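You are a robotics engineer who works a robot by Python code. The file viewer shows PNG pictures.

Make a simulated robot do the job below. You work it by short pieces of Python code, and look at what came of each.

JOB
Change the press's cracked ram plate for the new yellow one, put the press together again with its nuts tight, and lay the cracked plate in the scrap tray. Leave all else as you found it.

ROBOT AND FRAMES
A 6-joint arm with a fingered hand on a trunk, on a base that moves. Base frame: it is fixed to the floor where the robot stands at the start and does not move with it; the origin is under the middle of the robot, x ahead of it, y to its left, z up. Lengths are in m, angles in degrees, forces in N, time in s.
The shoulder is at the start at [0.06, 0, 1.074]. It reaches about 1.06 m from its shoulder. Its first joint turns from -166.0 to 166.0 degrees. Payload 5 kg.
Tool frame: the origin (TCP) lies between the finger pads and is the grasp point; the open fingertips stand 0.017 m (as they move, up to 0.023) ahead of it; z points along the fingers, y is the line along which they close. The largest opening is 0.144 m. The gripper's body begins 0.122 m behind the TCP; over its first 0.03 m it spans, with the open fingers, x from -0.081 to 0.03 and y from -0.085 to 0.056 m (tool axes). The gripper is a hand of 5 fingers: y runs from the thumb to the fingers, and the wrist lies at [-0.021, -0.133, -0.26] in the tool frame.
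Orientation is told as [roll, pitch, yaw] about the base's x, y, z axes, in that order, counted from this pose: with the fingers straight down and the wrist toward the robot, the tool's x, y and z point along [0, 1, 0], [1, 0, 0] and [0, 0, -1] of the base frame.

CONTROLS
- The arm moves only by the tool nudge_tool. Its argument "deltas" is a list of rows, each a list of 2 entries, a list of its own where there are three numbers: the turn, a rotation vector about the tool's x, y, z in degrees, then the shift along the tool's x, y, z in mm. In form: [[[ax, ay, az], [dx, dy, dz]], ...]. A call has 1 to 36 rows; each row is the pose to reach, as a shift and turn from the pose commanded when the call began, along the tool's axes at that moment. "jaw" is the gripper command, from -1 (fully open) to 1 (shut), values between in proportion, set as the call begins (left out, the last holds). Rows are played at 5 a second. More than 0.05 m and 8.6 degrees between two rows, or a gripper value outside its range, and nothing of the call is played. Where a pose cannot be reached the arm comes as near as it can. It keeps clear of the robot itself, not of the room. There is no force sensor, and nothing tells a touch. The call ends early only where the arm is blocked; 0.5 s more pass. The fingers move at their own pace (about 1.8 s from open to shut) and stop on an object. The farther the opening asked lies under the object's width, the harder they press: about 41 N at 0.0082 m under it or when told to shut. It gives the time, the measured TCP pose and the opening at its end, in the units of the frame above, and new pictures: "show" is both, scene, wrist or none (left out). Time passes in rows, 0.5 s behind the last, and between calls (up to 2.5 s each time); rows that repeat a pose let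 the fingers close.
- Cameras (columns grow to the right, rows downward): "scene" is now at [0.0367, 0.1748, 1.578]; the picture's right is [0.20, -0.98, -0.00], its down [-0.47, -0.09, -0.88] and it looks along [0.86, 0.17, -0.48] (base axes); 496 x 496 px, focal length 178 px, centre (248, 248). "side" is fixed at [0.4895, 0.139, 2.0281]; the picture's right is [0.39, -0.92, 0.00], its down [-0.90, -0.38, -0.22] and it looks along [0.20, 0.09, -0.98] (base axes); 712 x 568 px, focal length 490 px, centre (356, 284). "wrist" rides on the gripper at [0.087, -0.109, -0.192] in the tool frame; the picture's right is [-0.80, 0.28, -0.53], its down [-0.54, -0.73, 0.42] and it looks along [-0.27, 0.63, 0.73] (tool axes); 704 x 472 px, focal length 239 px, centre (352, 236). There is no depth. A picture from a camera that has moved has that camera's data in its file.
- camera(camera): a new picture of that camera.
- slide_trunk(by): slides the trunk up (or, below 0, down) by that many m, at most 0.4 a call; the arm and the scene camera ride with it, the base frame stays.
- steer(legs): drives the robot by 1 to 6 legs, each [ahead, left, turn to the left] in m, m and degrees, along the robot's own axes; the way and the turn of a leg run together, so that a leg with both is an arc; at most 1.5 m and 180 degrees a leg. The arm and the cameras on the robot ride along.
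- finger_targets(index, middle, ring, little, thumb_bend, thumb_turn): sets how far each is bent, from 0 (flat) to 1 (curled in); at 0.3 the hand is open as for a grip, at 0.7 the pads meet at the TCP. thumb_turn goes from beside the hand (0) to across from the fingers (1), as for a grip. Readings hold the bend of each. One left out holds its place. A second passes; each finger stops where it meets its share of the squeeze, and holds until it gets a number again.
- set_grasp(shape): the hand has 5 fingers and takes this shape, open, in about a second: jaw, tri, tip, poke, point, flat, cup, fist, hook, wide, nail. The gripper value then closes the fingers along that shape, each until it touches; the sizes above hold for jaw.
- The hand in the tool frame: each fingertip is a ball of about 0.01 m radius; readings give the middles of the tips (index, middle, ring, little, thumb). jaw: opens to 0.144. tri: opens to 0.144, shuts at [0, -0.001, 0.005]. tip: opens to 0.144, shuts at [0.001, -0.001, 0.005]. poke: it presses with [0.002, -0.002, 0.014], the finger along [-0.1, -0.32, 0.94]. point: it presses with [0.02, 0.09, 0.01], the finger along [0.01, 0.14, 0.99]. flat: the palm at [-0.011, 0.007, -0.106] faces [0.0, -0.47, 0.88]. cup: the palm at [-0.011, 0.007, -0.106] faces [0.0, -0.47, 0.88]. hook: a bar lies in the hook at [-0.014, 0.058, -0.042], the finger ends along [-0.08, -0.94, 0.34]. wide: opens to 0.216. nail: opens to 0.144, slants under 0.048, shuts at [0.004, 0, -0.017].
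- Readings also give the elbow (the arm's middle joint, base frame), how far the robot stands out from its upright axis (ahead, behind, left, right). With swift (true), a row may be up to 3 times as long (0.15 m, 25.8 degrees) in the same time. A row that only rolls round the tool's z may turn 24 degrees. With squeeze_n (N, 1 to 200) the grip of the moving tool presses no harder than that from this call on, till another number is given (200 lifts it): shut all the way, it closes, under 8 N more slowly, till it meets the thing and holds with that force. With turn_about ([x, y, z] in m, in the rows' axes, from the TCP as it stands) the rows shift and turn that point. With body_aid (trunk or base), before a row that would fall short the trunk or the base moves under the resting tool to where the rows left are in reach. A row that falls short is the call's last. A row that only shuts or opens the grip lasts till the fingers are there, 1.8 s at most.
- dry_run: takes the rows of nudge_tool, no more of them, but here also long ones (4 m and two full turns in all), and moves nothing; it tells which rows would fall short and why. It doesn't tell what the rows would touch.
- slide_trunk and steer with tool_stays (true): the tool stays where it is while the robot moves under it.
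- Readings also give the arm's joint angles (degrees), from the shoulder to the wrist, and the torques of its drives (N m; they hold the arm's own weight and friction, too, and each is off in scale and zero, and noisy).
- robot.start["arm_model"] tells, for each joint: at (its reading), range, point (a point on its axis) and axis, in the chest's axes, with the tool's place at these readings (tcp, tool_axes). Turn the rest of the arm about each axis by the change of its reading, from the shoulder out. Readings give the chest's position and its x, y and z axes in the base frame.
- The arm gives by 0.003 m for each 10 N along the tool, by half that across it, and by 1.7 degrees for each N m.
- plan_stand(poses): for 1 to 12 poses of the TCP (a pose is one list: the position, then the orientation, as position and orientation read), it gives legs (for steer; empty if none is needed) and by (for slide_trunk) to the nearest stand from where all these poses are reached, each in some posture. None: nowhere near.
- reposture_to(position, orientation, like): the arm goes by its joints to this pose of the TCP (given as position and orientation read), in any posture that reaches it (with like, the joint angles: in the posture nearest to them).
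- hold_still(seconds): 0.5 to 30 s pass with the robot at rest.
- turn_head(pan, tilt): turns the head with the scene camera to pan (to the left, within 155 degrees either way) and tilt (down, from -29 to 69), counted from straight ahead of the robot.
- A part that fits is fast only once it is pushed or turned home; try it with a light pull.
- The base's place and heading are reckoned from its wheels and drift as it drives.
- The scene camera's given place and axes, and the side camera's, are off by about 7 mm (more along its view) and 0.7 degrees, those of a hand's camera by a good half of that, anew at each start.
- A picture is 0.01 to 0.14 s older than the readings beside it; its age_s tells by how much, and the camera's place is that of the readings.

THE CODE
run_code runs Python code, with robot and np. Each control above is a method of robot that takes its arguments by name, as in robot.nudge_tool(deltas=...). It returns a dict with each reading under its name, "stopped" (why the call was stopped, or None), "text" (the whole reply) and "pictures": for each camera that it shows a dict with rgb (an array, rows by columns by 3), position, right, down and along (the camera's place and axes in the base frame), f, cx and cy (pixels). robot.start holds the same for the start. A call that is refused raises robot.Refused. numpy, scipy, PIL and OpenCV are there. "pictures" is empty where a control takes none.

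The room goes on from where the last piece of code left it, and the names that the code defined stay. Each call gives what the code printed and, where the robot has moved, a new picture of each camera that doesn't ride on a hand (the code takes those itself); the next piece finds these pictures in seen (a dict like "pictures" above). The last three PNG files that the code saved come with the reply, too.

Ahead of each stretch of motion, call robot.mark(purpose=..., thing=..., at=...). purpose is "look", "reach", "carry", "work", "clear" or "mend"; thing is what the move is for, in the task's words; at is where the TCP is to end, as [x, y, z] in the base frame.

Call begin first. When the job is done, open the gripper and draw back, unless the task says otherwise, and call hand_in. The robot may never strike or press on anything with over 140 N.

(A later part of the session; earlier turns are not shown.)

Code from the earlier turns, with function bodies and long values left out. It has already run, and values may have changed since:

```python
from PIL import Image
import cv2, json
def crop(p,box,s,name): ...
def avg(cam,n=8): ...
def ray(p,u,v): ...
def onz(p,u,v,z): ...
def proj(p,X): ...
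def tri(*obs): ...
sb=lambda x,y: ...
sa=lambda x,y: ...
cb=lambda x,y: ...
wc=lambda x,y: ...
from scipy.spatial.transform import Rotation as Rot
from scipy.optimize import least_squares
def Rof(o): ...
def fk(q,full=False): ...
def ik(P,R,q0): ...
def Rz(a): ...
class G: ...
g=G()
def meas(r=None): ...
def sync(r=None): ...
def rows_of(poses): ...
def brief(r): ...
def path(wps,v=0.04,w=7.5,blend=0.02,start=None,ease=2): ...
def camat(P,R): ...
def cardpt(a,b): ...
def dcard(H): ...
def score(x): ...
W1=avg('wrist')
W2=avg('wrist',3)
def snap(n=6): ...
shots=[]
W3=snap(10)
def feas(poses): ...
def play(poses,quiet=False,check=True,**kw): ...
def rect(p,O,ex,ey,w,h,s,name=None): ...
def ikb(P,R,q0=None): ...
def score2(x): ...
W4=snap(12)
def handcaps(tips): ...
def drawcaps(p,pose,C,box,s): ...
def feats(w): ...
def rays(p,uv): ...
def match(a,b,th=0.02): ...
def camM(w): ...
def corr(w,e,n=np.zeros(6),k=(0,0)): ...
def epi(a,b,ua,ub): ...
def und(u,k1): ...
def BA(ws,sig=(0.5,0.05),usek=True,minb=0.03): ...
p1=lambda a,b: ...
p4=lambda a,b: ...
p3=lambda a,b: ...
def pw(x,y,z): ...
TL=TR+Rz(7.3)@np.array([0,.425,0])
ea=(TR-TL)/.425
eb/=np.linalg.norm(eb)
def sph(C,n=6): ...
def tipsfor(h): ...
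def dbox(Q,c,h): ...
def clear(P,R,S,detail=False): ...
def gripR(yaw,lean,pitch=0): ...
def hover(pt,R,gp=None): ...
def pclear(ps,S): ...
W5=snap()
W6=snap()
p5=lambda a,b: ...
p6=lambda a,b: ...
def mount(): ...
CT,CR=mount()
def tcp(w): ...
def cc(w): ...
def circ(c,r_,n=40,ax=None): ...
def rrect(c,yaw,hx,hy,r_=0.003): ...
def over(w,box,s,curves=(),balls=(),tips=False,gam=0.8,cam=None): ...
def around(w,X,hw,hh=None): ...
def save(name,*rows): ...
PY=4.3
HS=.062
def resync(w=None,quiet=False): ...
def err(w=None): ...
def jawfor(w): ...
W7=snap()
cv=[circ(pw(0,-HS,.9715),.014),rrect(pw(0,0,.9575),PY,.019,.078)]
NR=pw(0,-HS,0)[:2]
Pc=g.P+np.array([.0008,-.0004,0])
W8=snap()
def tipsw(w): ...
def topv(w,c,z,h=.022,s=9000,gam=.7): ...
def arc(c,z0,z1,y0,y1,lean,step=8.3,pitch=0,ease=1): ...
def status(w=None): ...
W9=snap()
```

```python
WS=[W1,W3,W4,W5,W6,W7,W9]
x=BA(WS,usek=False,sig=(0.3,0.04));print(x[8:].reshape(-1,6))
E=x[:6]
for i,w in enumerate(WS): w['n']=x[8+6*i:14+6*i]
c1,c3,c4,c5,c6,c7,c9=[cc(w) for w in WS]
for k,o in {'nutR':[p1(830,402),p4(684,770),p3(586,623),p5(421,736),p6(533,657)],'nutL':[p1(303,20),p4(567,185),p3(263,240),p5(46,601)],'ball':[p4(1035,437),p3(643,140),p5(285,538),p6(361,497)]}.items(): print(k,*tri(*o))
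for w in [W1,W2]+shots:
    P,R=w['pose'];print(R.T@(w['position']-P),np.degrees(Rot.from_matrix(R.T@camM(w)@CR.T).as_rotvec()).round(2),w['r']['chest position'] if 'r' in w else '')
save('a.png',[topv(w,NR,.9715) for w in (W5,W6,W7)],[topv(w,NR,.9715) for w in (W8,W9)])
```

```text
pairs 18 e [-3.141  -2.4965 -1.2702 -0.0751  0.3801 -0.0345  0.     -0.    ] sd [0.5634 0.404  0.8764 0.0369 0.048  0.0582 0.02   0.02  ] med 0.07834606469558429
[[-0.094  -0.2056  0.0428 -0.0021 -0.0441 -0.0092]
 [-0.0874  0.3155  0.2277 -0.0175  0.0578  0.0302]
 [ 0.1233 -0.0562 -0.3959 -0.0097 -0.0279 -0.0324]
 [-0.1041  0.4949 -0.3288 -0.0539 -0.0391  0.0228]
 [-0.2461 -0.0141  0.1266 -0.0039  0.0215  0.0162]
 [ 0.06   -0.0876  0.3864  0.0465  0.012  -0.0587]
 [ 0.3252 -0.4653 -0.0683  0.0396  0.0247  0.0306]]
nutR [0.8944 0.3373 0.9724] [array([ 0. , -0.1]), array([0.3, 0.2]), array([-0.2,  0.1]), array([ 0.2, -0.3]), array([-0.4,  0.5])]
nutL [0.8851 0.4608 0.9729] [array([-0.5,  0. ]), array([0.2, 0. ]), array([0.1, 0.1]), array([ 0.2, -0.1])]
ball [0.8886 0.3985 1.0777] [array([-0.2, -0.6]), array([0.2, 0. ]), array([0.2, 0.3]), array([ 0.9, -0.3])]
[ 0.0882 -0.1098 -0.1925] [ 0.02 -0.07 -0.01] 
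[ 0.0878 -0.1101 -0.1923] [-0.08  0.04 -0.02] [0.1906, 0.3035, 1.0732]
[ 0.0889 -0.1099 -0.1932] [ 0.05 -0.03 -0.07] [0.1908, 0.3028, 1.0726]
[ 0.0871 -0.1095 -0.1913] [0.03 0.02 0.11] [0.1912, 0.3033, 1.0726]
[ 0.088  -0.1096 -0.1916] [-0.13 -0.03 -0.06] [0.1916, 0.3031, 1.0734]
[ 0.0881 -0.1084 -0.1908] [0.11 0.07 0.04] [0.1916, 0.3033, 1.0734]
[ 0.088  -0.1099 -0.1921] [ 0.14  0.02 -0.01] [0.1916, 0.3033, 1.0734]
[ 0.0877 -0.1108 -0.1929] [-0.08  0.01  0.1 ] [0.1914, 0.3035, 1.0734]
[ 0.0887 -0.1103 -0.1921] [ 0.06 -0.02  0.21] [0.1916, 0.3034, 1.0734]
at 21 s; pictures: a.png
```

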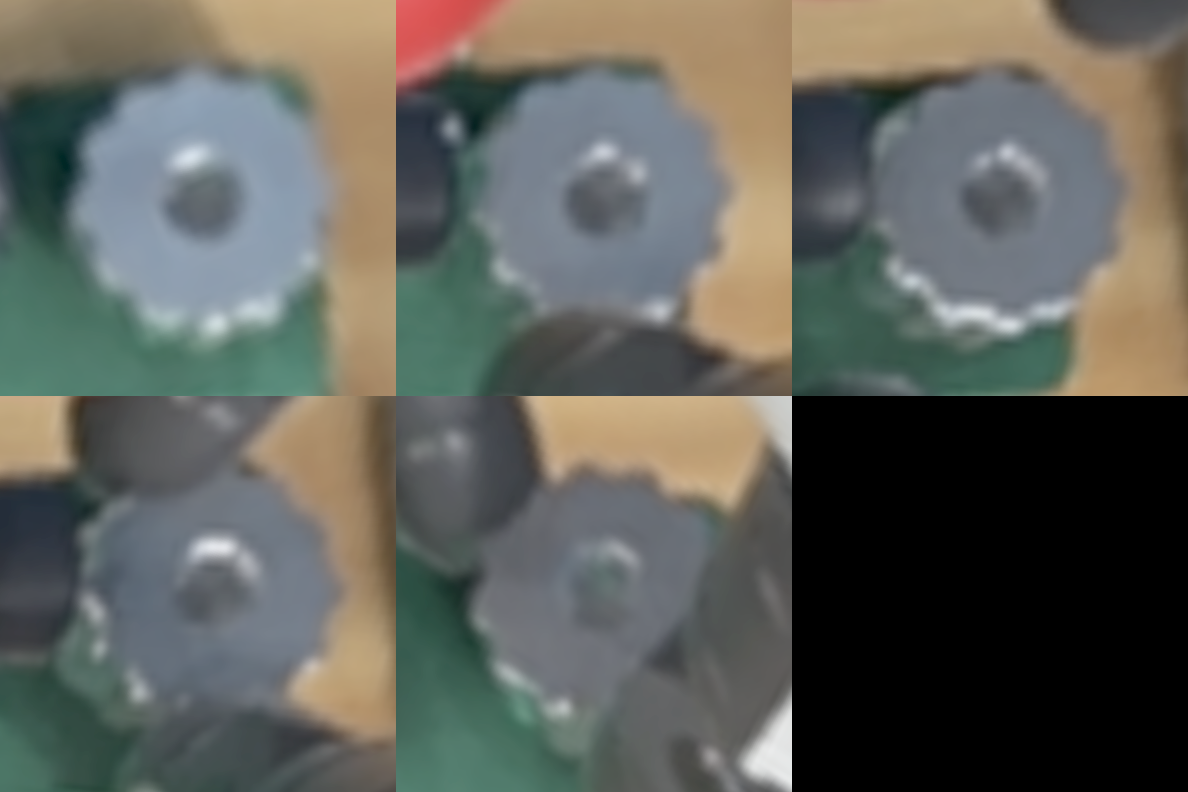

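```python
CT=np.array([.0879,-.1097,-.1921])
KF=list(WS)
def loc(w,quiet=True):
    prs=[]
    for k in KF:
        if k is w or np.linalg.norm(k['position']-w['position'])<.025: continue
        ua,ub=match(w,k)
        if len(ua)>=12: prs.append((cc(k),ua,ub))
    if not prs: w['n']=np.zeros(6);return
    def f(n):
        c=corr(w,E,n);r=np.concatenate([epi(c,k,ua,ub) for k,ua,ub in prs])/.3
        return np.r_[np.sign(r)*np.sqrt(2*np.log1p(r*r/2)),n[:3]/.4,n[3:]/.05]
    s=least_squares(f,np.zeros(6));w['n']=s.x
    if not quiet: print('loc',[len(p[1]) for p in prs],s.x.round(2))
def tcp(w):
    c=corr(w,np.zeros(6),w.get('n',np.zeros(6)))
    U,_,Vt=np.linalg.svd(camM(c));R=U@Vt@CR.T;return c['position']-R@CT,R
def snap(n=5):
    w=avg('wrist',n);w['pose']=meas();w['r']={k:v for k,v in g.r.items() if k!='pictures'};shots.append(w);loc(w);return w
def nutv(w,c,z,h=.022,s=7000,r_=.0137):
    im=topv(w,c,z,h,s).copy();m=int(h*s)
    for a in np.radians(np.arange(0,360,15)):
        cv2.circle(im,(int(m+r_*s*np.cos(a)),int(m+r_*s*np.sin(a))),1,(255,0,0),-1)
    cv2.circle(im,(m,m),int(.0045*s),(255,255,0),1,cv2.LINE_AA);cv2.putText(im,'%.4f'%z,(5,15),0,.5,(255,255,255));return im
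PC=np.array([0.88985,0.3989,0]);NR=pw(0,-HS,0)[:2];NL=pw(0,HS,0)[:2]
loc(W8,False);status(W9)
OFF=np.array([.0015,-.001])
play([(g.P,g.R)]+arc(NR+OFF,.9685,.9695,35,-38,10),jaw=jawfor(.037));Wa=snap();status();print(tipsw(Wa).mean(0)[:2]-NR)
save('a.png',[nutv(W7,NR,.972),nutv(W8,NR,.972),nutv(W9,NR,.972),nutv(Wa,NR,.972)],[nutv(W7,NR,.974),nutv(W8,NR,.974),nutv(W9,NR,.974),nutv(Wa,NR,.974)])
```

```text
loc [15, 90, 87, 814, 34] [-0.32  0.34  0.54 -0.05 -0.01 -0.06]
err [-1.84  2.55  0.3 ] [-0.2  -0.24 -0.11] tips [0.0002, 0.0196, 0.0058] [0.0029, -0.0228, 0.0056] mid [0.8917 0.3407 0.9688] dz -0.6 gap 42.5 ang 31.3 tq [2.93, -39.76, -1.19, -26.52, 1.79, -1.36, -0.33]
t 24.9 pos [0.895  0.3344 0.9764] ori [9.9, -0.3, -33.9] w 0.0369 err mm [-1.1 -0.1  1.5] deg [-0.2 -0.2 -0.2] stop None
err [-0.21 -0.35  0.85] [-0.09 -0.16 -0.3 ] tips [0.0, 0.0291, 0.0063] [-0.0003, -0.0299, 0.0048] mid [0.8961 0.335  0.9702] dz -1.2 gap 59.0 ang -37.8 tq [0.29, -31.17, -0.49, -23.95, -0.68, -1.59, -0.07]
[ 0.0016 -0.002 ]
at 25 s; pictures: scene, side, a.png
```

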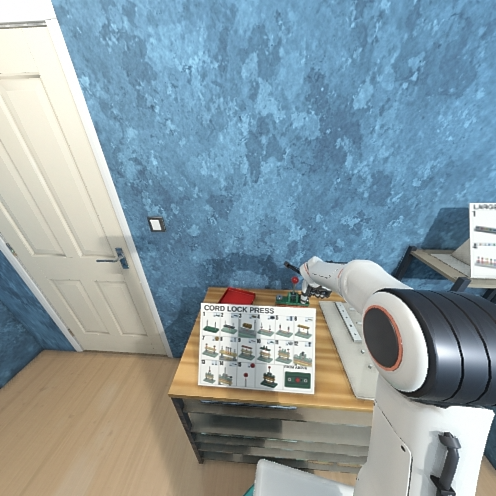

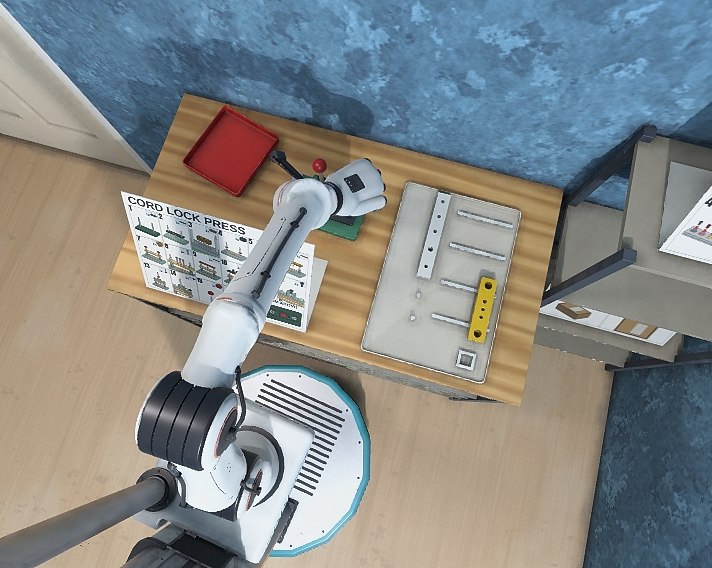

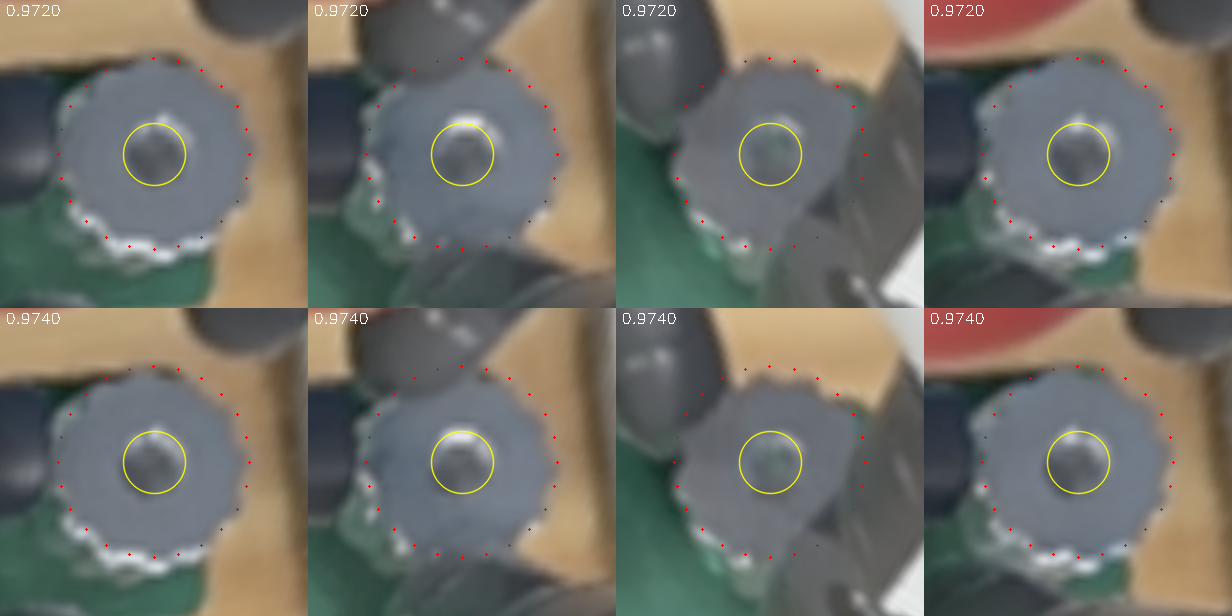

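```python
def polar(w,c,z,r0=.002,r1=.018):
    a=np.radians(np.arange(0,360,.333));r_=np.linspace(r1,r0,130)
    X=np.stack([c[0]+r_[:,None]*np.cos(a),c[1]+r_[:,None]*np.sin(a),np.full((130,len(a)),z)],-1)
    uv=proj(cc(w),X).astype(np.float32);im=cv2.remap(w['rgb'],uv[...,0],uv[...,1],cv2.INTER_CUBIC)
    im=((im/255.)**.7*255).astype(np.uint8)
    for k in range(12): im[:12,90*k]=(255,0,0);im[45:55,90*k]=(255,0,0)
    return im
save('a.png',*[polar(w,NR,.972) for w in (W5,W6,W7,W8,W9,Wa)])
```

```text
at 25 s; pictures: a.png
```

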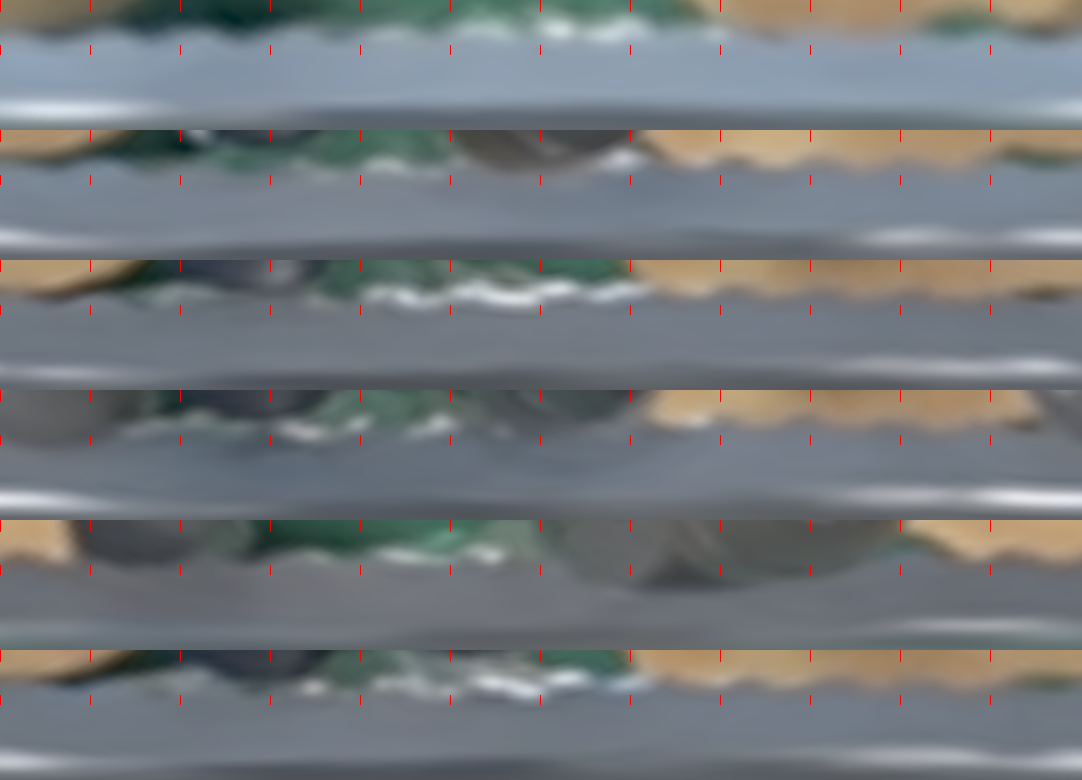

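```python
OFF=np.array([.0003,.0003])
play([hover([*(NR+OFF),.9675],gripR(-38,10))],jaw=1,squeeze_n=15);Wb=snap();status()
play(arc(NR+OFF,.9675,.9675,-38,-26,10));Wc=snap();status()
save('a.png',*[polar(w,NR,.972) for w in (Wa,Wb,Wc)],[nutv(w,NR,.972,s=8000) for w in (Wa,Wb,Wc)])
```

```text
t 25.5 pos [0.894  0.3359 0.9739] ori [9.6, -0.2, -33.9] w 0.0236 err mm [-0.9  0.1  1. ] deg [-0.4  0.1 -0.2] stop None
err [-0.76  0.03  0.93] [-0.37  0.05 -0.24] tips [0.0009, 0.0237, 0.0061] [0.0001, -0.025, 0.0046] mid [0.8944 0.3373 0.9686] dz -1.2 gap 48.7 ang -37.0 tq [0.67, -30.85, 0.13, -23.74, -0.73, -1.6, -0.1]
t 26.6 pos [0.8944 0.3355 0.9735] ori [9.6, 0.0, -21.8] w 0.0219 err mm [-0.9 -0.3  0.6] deg [-0.4  0.1 -0.1] stop None
err [-0.74 -0.23  0.77] [-0.35  0.07 -0.03] tips [0.0013, 0.0205, 0.006] [0.0008, -0.0217, 0.0046] mid [0.8947 0.3376 0.9686] dz -1.2 gap 42.2 ang -25.0 tq [2.11, -30.73, -0.5, -24.99, -0.34, -2.0, -0.09]
at 27 s; pictures: scene, side, a.png
```

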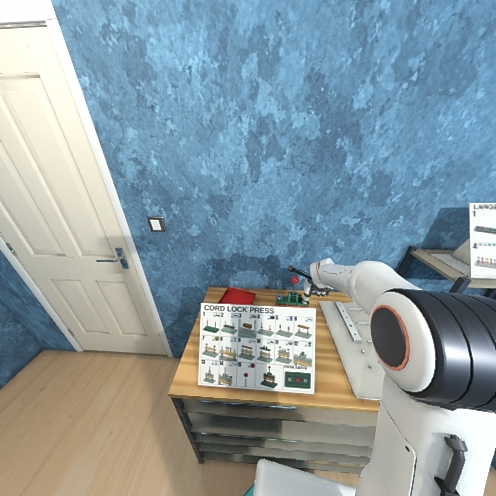

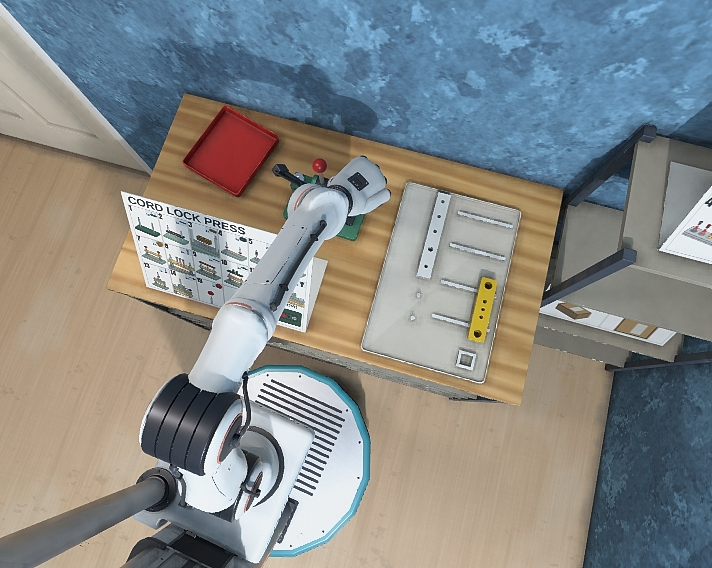

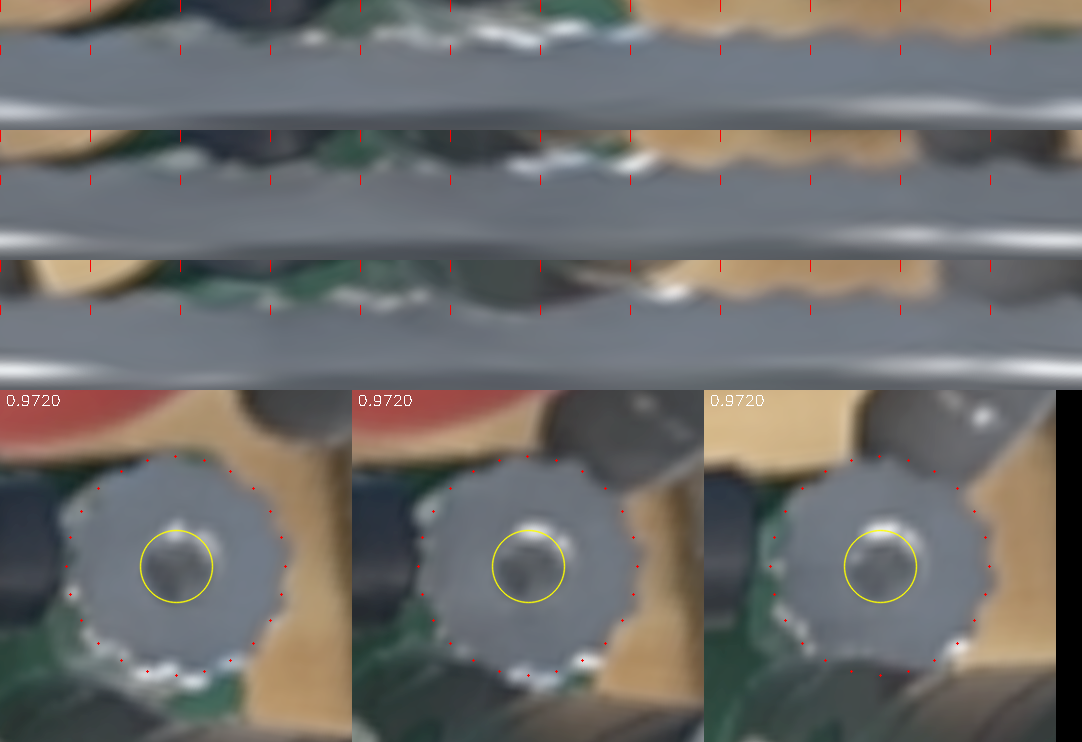

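```python
def teeth(w,c,z,rng=None,N=None):
    a=np.radians(np.arange(0,360,1.));r_=np.linspace(.0105,.0165,61)
    X=np.stack([c[0]+r_[:,None]*np.cos(a),c[1]+r_[:,None]*np.sin(a),np.full((61,len(a)),z)],-1)
    uv=proj(cc(w),X).astype(np.float32);im=cv2.remap(w['rgb'].astype(np.float32),uv[...,0],uv[...,1],cv2.INTER_CUBIC)
    ins=im[:6].mean(0);out=im[-6:].mean(0);d=out-ins
    fr=(((im-ins)*d).sum(-1)/((d*d).sum(-1)+1e-6)).clip(0,1);re=.0165-fr.mean(0)*.006
    ok=(d[:,0]-d[:,2]>40)
    ok=cv2.erode(ok.astype(np.uint8)[None],np.ones((1,7)))[0]>0
    res=[]
    for n in ([N] if N else range(10,22)):
        A=np.stack([np.ones(360),np.cos(a),np.sin(a),np.cos(n*a),np.sin(n*a)],1)[ok]
        if ok.sum()<30: return None
        co=np.linalg.solve(A.T@A+np.diag([0,.05,.05,0,0]),A.T@re[ok]);res.append((n,round(np.hypot(*co[3:])*1000,2),round(np.degrees(np.arctan2(co[4],co[3]))/n,1),round(co[0]*1000,1),int(ok.sum()),int(np.degrees(a[ok]).mean())))
    return res
print(teeth(W6,NR,.972));print(teeth(W7,NR,.972))
play(arc(NR+OFF,.9675,.9675,-26,-15,10));Wd=snap();status()
for n,w in zip('5 6 7 8 9 a b c d'.split(),(W5,W6,W7,W8,W9,Wa,Wb,Wc,Wd)): print(n,teeth(w,NR,.972,N=16))
save('a.png',*[polar(w,NR,.972) for w in (Wc,Wd)],[nutv(w,NR,.972,s=8000) for w in (Wc,Wd)])
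```

```text
[(10, np.float64(0.08), np.float64(2.9), np.float64(14.5), 176, 238), (11, np.float64(0.21), np.float64(10.7), np.float64(14.5), 176, 238), (12, np.float64(0.33), np.float64(4.0), np.float64(14.5), 176, 238), (13, np.float64(0.33), np.float64(-4.0), np.float64(14.4), 176, 238), (14, np.float64(0.32), np.float64(-9.9), np.float64(14.4), 176, 238), (15, np.float64(0.08), np.float64(9.5), np.float64(14.5), 176, 238), (16, np.float64(0.2), np.float64(-4.9), np.float64(14.4), 176, 238), (17, np.float64(0.18), np.float64(-8.0), np.float64(14.5), 176, 238), (18, np.float64(0.03), np.float64(-2.1), np.float64(14.5), 176, 238), (19, np.float64(0.08), np.float64(-3.9), np.float64(14.5), 176, 238), (20, np.float64(0.05), np.float64(3.1), np.float64(14.4), 176, 238), (21, np.float64(0.11), np.float64(0.8), np.float64(14.5), 176, 238)]
[(10, np.float64(0.27), np.float64(-14.0), np.float64(14.7), 184, 232), (11, np.float64(0.25), np.float64(16.0), np.float64(14.7), 184, 232), (12, np.float64(0.09), np.float64(3.8), np.float64(14.6), 184, 232), (13, np.float64(0.26), np.float64(-4.2), np.float64(14.6), 184, 232), (14, np.float64(0.18), np.float64(-8.6), np.float64(14.7), 184, 232), (15, np.float64(0.1), np.float64(4.8), np.float64(14.6), 184, 232), (16, np.float64(0.11), np.float64(0.3), np.float64(14.7), 184, 232), (17, np.float64(0.08), np.float64(7.1), np.float64(14.6), 184, 232), (18, np.float64(0.14), np.float64(4.6), np.float64(14.7), 184, 232), (19, np.float64(0.04), np.float64(7.9), np.float64(14.6), 184, 232), (20, np.float64(0.13), np.float64(7.8), np.float64(14.7), 184, 232), (21, np.float64(0.04), np.float64(-7.9), np.float64(14.7), 184, 232)]
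t 27.6 pos [0.8946 0.3353 0.9734] ori [9.5, -0.3, -10.8] w 0.0218 err mm [-0.9 -0.7  0.5] deg [-0.5 -0.2 -0.1] stop None
err [-0.64 -0.07  0.93] [-0.38 -0.04 -0.18] tips [0.0013, 0.0205, 0.006] [0.0008, -0.0217, 0.0046] mid [0.8947 0.3379 0.9687] dz -1.2 gap 42.2 ang -14.2 tq [0.85, -31.33, -0.74, -25.19, 0.08, -2.26, -0.09]
5 [(16, np.float64(0.06), np.float64(8.2), np.float64(13.9), 163, 234)]
6 [(16, np.float64(0.2), np.float64(-4.9), np.float64(14.4), 176, 238)]
7 [(16, np.float64(0.11), np.float64(0.3), np.float64(14.7), 184, 232)]
8 [(16, np.float64(0.14), np.float64(-3.5), np.float64(14.0), 122, 279)]
9 [(16, np.float64(0.28), np.float64(1.2), np.float64(17.9), 75, 242)]
a [(16, np.float64(0.16), np.float64(-1.4), np.float64(14.6), 180, 236)]
b [(16, np.float64(0.29), np.float64(0.2), np.float64(14.5), 126, 193)]
c [(16, np.float64(0.34), np.float64(-10.5), np.float64(14.2), 126, 201)]
d [(16, np.float64(0.27), np.float64(-1.1), np.float64(14.1), 119, 222)]
at 28 s; pictures: scene, side, a.png
```

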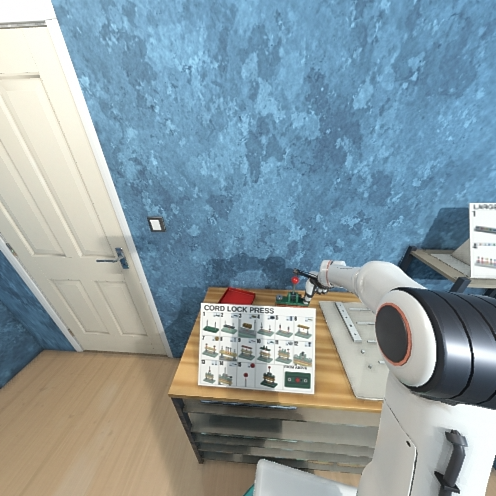

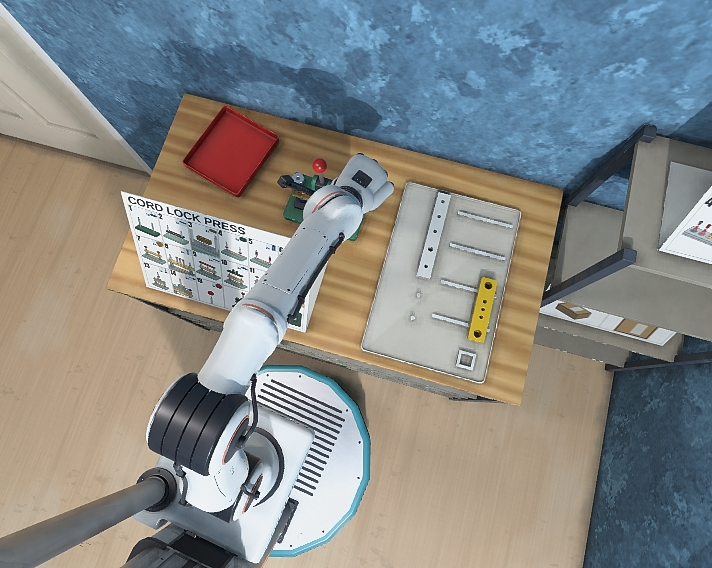

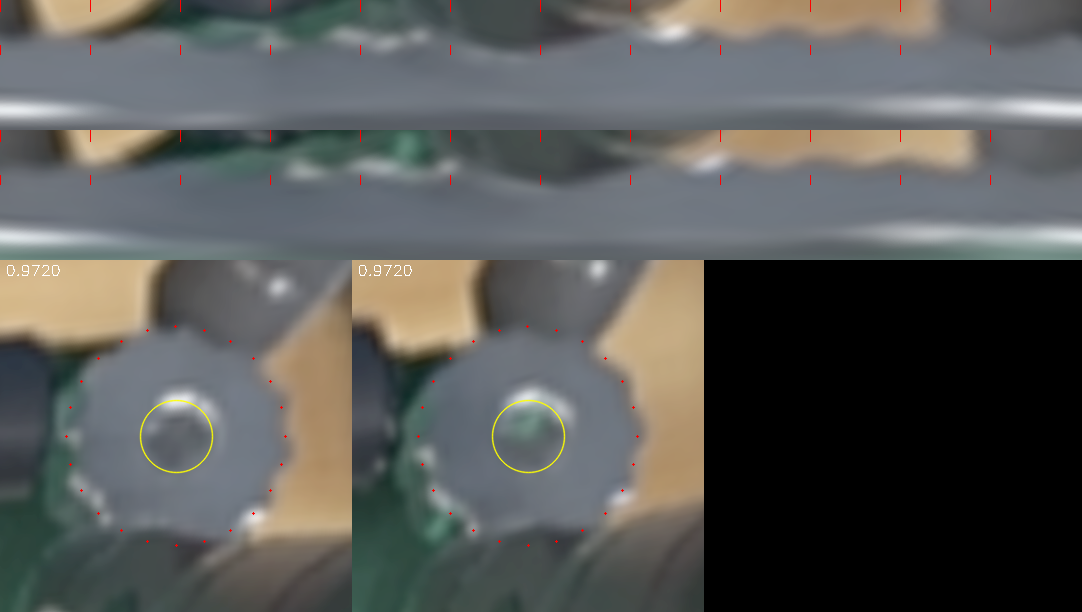

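```python
def hold(n): return [(g.P.copy(),g.R.copy())]*n
def turn(c,z0,z1,y0,y1,lean,sq=15,pre=3,**k):
    ps=[hover([*c,z0],gripR(y0,lean))]*pre+arc(c,z0,z1,y0,y1,lean)
    return play(ps,jaw=1,squeeze_n=sq,quiet=True,check=False,**k)
def back(c,z0,z1,y0,y1,lean,w=.034,pre=2):
    ps=[hover([*c,z0],gripR(y0,lean))]*pre+arc(c,z0,z1,y0,y1,lean)
    return play(ps,jaw=jawfor(w),quiet=True,check=False)
cR=NR+np.array([.0005,0])
print(feas(arc(cR,.968,.968,-15,42,10)+arc(cR,.968,.968,42,-42,10))[0])
turn(cR,.9675,.968,-15,42,10,pre=0);w=snap();status();tot=57+23+90;seq=[]
for k in range(2):
    back(cR,.968,.968,42,-42,10);w=snap();status();seq.append(w)
    turn(cR,.968,.9685,-42,42,10);w=snap();status();tot+=84
We=w
back(cR,.9685,.9685,42,-42,10);w=snap();status();seq.append(w);print(tot,g.r['clock'])
save('a.png',[nutv(w,NR,.972) for w in [Wa]+seq],[nutv(w,NR,.975) for w in [Wa]+seq],[over(w,around(w,[*NR,.968],38),4) for w in (W9,We,Wa,seq[-1])])
```

```text
True
err [-1.06  0.33  0.46] [-0.54 -0.38 -0.15] tips [0.0013, 0.0205, 0.006] [0.0008, -0.0217, 0.0046] mid [0.8937 0.3381 0.9688] dz -1.4 gap 42.2 ang 42.8 tq [0.92, -39.49, -0.54, -22.7, 2.23, 1.06, 0.13]
err [-0.67  0.66  1.11] [-0.23 -0.31 -0.09] tips [0.0005, 0.0279, 0.0061] [-0.0001, -0.0286, 0.0043] mid [0.8948 0.3372 0.9694] dz -1.3 gap 56.5 ang -41.2 tq [0.55, -30.94, -0.13, -24.24, -0.73, -1.23, -0.08]
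err [-0.83  0.37  0.53] [-0.15 -0.25 -0.07] tips [0.0008, 0.0212, 0.0061] [-0.0004, -0.0231, 0.0038] mid [0.8944 0.3373 0.9695] dz -2.0 gap 44.4 ang 44.0 tq [0.1, -38.28, 0.0, -23.98, 2.16, 0.96, 0.07]
err [-0.75 -0.61  1.43] [-0.1  -0.32  0.09] tips [-0.0004, 0.0271, 0.0057] [0.0008, -0.0282, 0.0044] mid [0.8945 0.336  0.9699] dz -1.2 gap 55.3 ang -42.9 tq [0.82, -30.36, -0.48, -24.22, -0.83, -1.34, 0.01]
err [-0.07 -0.    0.72] [-0.61 -0.42  0.39] tips [0.0017, 0.0209, 0.0049] [-0.0008, -0.0227, 0.004] mid [0.8951 0.3371 0.9703] dz -0.6 gap 43.7 ang 45.8 tq [-1.48, -38.95, -0.83, -23.11, 2.4, 1.75, 0.14]
err [-0.11 -0.1   1.15] [-0.16 -0.33  0.08] tips [-0.0005, 0.0274, 0.0061] [-0.0001, -0.0282, 0.004] mid [0.895  0.3361 0.97  ] dz -1.8 gap 55.6 ang -41.9 tq [0.18, -30.8, -0.47, -24.82, -0.88, -1.24, -0.02]
338 50.6
at 51 s; pictures: scene, side, a.png
```

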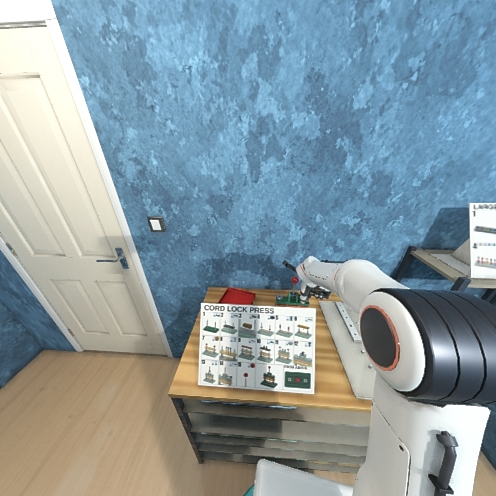

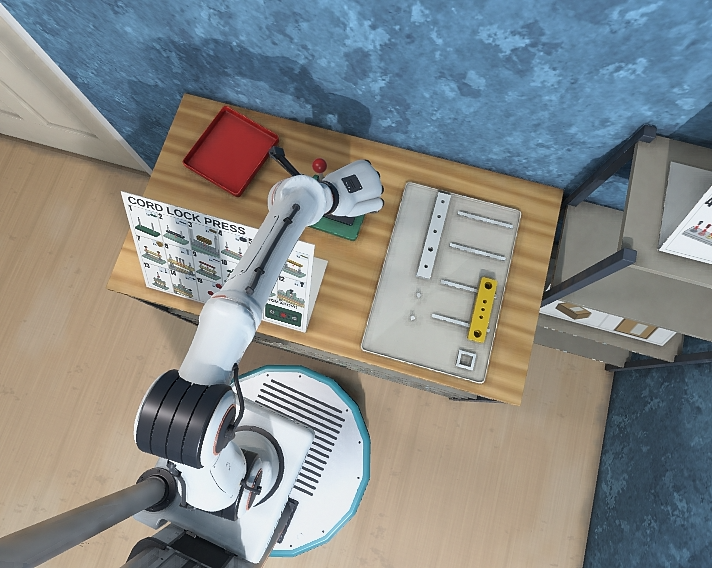

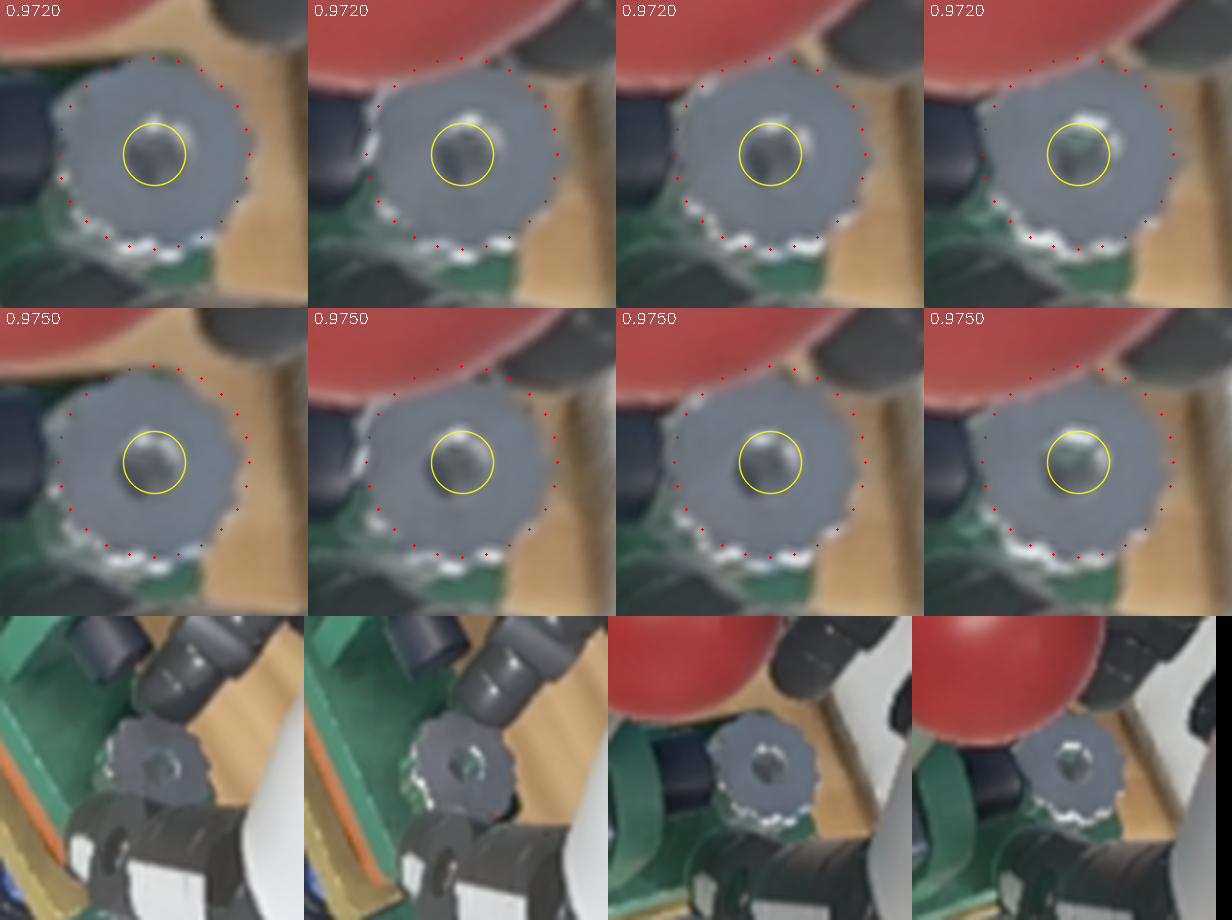

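```python
seq=[]
for k in range(4):
    turn(cR,.9680,.9715,-42,42,10);w=snap();status();tot+=84;seq.append(w)
    if tipsw(w)[:,2].mean()>.9718: break
    if k<3: back(cR,.9710,.9680,42,-42,10)
print(tot)
save('a.png',[nutv(w,NR,.973,s=5500) for w in [We]+seq],[over(w,around(w,[*NR,.968],30),4) for w in [We]+seq])
```

```text
err [-0.92  1.18 -1.04] [-0.26 -0.33  0.07] tips [0.0012, 0.0202, 0.0058] [-0.0013, -0.0236, 0.004] mid [0.8939 0.3374 0.971 ] dz -1.3 gap 43.9 ang 45.7 tq [0.74, -42.23, -0.11, -27.64, 2.74, 1.21, 0.18]
err [-0.69  0.2  -1.51] [-0.65 -0.28 -0.09] tips [0.0, 0.0206, 0.0052] [-0.0002, -0.0223, 0.0027] mid [0.8949 0.3369 0.9714] dz -2.6 gap 43.0 ang 42.7 tq [1.85, -41.61, -0.98, -24.92, 2.1, 0.71, -0.02]
err [-0.82  0.06 -1.89] [-0.43 -0.3   0.1 ] tips [0.0008, 0.0204, 0.0061] [-0.0005, -0.0218, 0.0038] mid [0.8946 0.3371 0.9701] dz -2.1 gap 42.3 ang 44.4 tq [0.65, -44.86, -0.58, -27.31, 2.96, 1.19, 0.14]
err [-0.7   0.66 -1.15] [-0.24 -0.16  0.18] tips [0.0009, 0.0206, 0.0066] [-0.0013, -0.0232, 0.004] mid [0.8945 0.3371 0.9705] dz -2.2 gap 43.9 ang 45.6 tq [0.26, -43.37, -0.35, -26.88, 3.01, 1.5, 0.16]
674
at 79 s; pictures: scene, side, a.png
```

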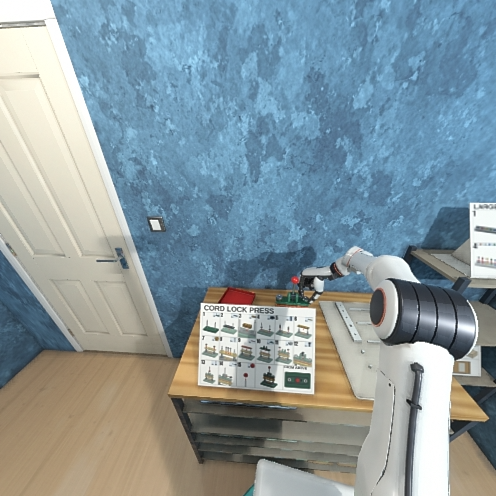

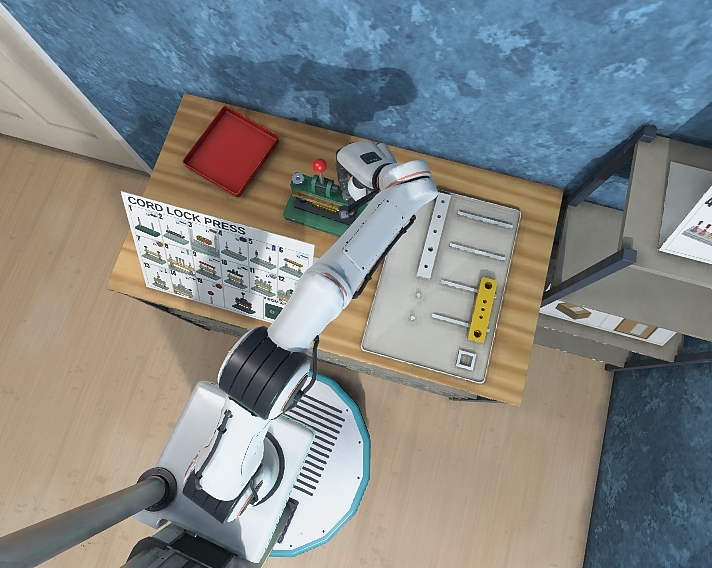

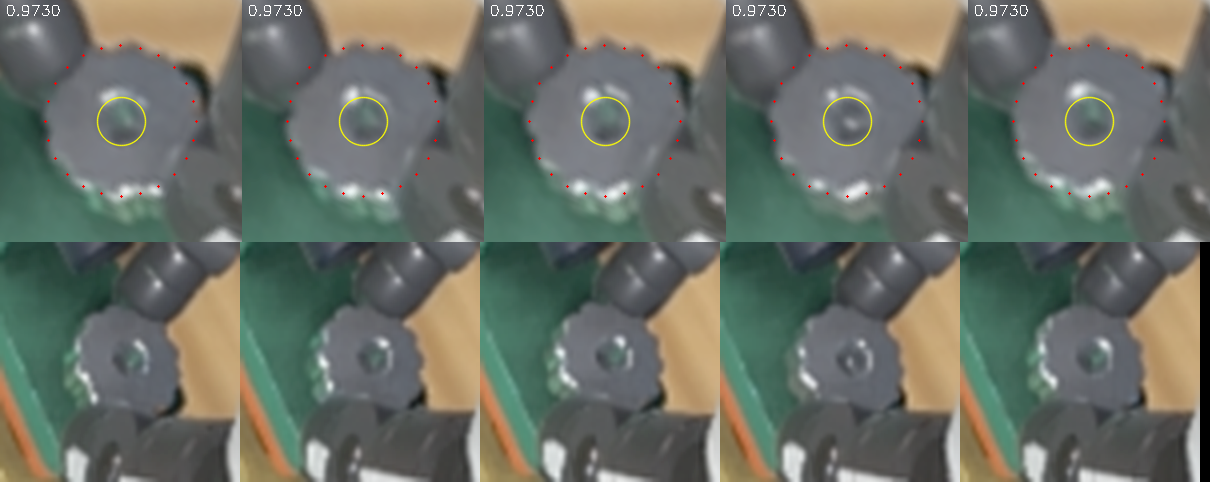

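```python
seq=[]
for k in range(5):
    back(cR,.9712,.9688,42,-42,10,pre=1)
    turn(cR,.9688,.9723,-42,42,10);w=snap();status();tot+=84;seq.append(w)
    if err()[0][2]>-.2 and w['r']['joint torques'][1]>-40.5: break
print(tot)
save('a.png',[nutv(w,NR,.974,s=5500) for w in seq],[over(w,around(w,[*NR,.968],30),4) for w in seq])
```

```text
err [-1.03  0.63 -1.71] [-0.56 -0.47  0.13] tips [-0.0001, 0.0215, 0.0065] [0.0001, -0.0232, 0.0043] mid [0.8943 0.3375 0.9706] dz -2.3 gap 44.8 ang 42.3 tq [0.49, -42.33, -0.3, -27.07, 2.67, 1.03, 0.1]
err [ 0.18 -0.11 -1.59] [-0.5  -0.27  0.13] tips [-0.0007, 0.0212, 0.0056] [-0.0006, -0.0228, 0.0043] mid [0.8961 0.3364 0.9711] dz -1.4 gap 44.0 ang 42.3 tq [-0.4, -44.75, -0.49, -26.31, 3.2, 2.21, 0.29]
err [-1.01  0.66 -1.4 ] [-0.64 -0.53 -0.09] tips [0.0008, 0.0212, 0.0065] [0.0004, -0.0234, 0.0041] mid [0.8938 0.3378 0.9711] dz -2.4 gap 44.7 ang 42.9 tq [1.37, -42.8, -0.6, -26.46, 2.46, 1.11, 0.07]
err [-1.47  0.04 -1.27] [-0.33 -0.18  0.05] tips [0.0, 0.0216, 0.0057] [0.0001, -0.0221, 0.0036] mid [0.8943 0.3374 0.9718] dz -2.2 gap 43.8 ang 42.4 tq [-0.48, -43.52, -0.14, -27.33, 3.09, 1.7, 0.26]
err [-1.1   0.61 -1.05] [-0.5  -0.16 -0.04] tips [0.0013, 0.0191, 0.0055] [0.0003, -0.0217, 0.0044] mid [0.8934 0.3377 0.9719] dz -1.1 gap 40.8 ang 43.6 tq [0.67, -44.28, 0.08, -27.05, 2.84, 1.37, 0.21]
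1094
at 115 s; pictures: scene, side, a.png
```

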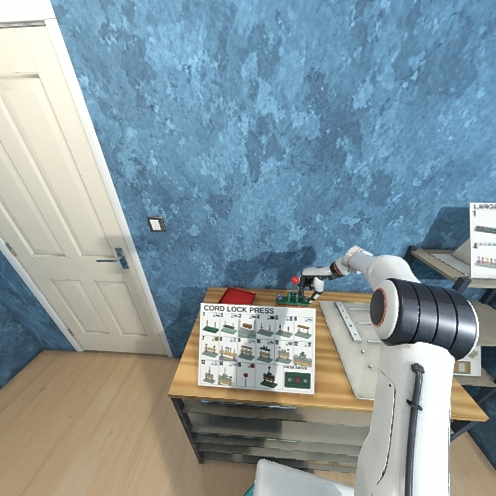

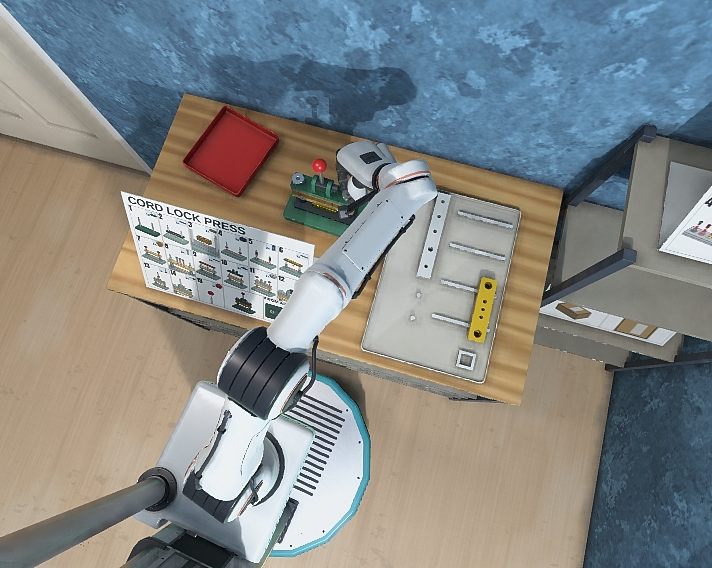

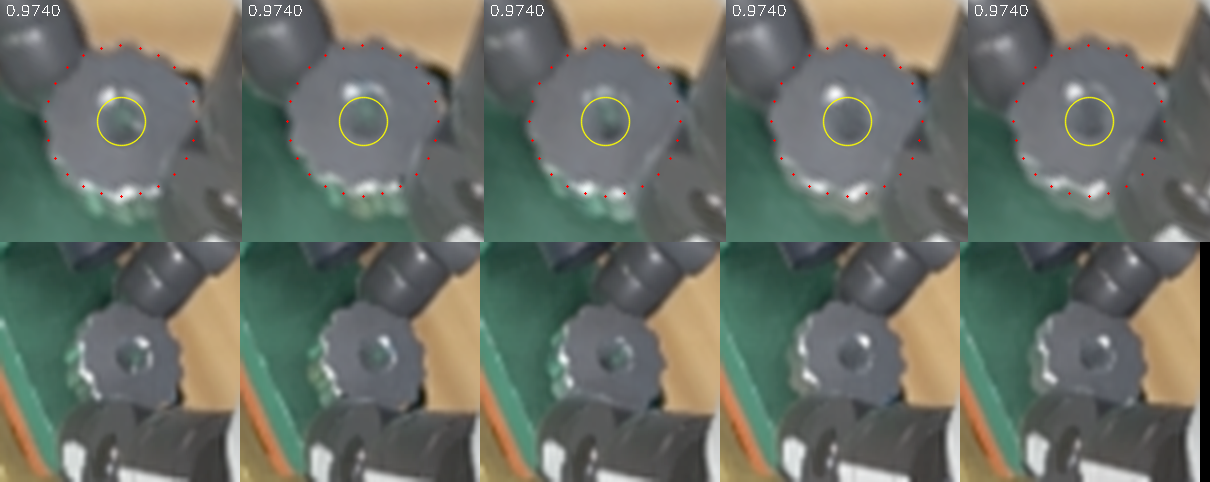

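```python
from scipy.ndimage import map_coordinates
def edgescore(w,curve,sig=0.6):
    if 'gx' not in w:
        f=cv2.GaussianBlur(w['rgb'].astype(np.float32),(0,0),sig);w['gx']=cv2.Sobel(f,-1,1,0)/8;w['gy']=cv2.Sobel(f,-1,0,1)/8
    uv=proj(cc(w),curve);t=np.gradient(uv,axis=0);t/=np.linalg.norm(t,axis=1)[:,None]+1e-9
    m=uv.astype(np.float32)[None];gx=cv2.remap(w['gx'],m[...,0],m[...,1],cv2.INTER_CUBIC)[0];gy=cv2.remap(w['gy'],m[...,0],m[...,1],cv2.INTER_CUBIC)[0]
    return np.linalg.norm(gx*(-t[:,1:2])+gy*t[:,0:1],axis=1)
# front elevation: rectify onto planes parallel to the front face
def elev(w,xf,y0=.11,y1=-.11,z1=1.0,z0=.81,s=4500):
    im=rect(cc(w),pw(xf,y0,z1),Rz(PY)@np.array([0,-1.,0]),np.array([0,0,-1.]),y0-y1,z1-z0,s);im=((im/255.)**.7*255).astype(np.uint8).copy()
    for z in np.arange(np.ceil(z0*100),z1*100+.1)/100:
        v=int((z1-z)*s);im[max(v,0):v+1,::6]=255;cv2.putText(im,'%.2f'%z,(0,v-2),0,.4,(255,255,255))
    return im
save('a.png',[elev(W1,-.019,y0=.03,y1=-.1),elev(W4,-.019,y0=.03,y1=-.1)])
cv=[rrect(pw(0,0,.8415),PY,.058,.099,.008),rrect(pw(0,0,.827),PY,.058,.099,.008),rrect(pw(0,0,.848),PY,.028,.08,.004)]
save('b.png',[over(W1,(85,40,250,165),4,cv),over(W3,(225,150,310,220),5,cv)],over(W5,(170,255,330,385),4,cv))
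c4c=cc(W3);im=rect(c4c,TL+ea*.19+eb*.04,ea,eb,.15,.17,7000);Image.fromarray(im).save('c.png')
```

```text
at 115 s; pictures: a.png, b.png, c.png
```

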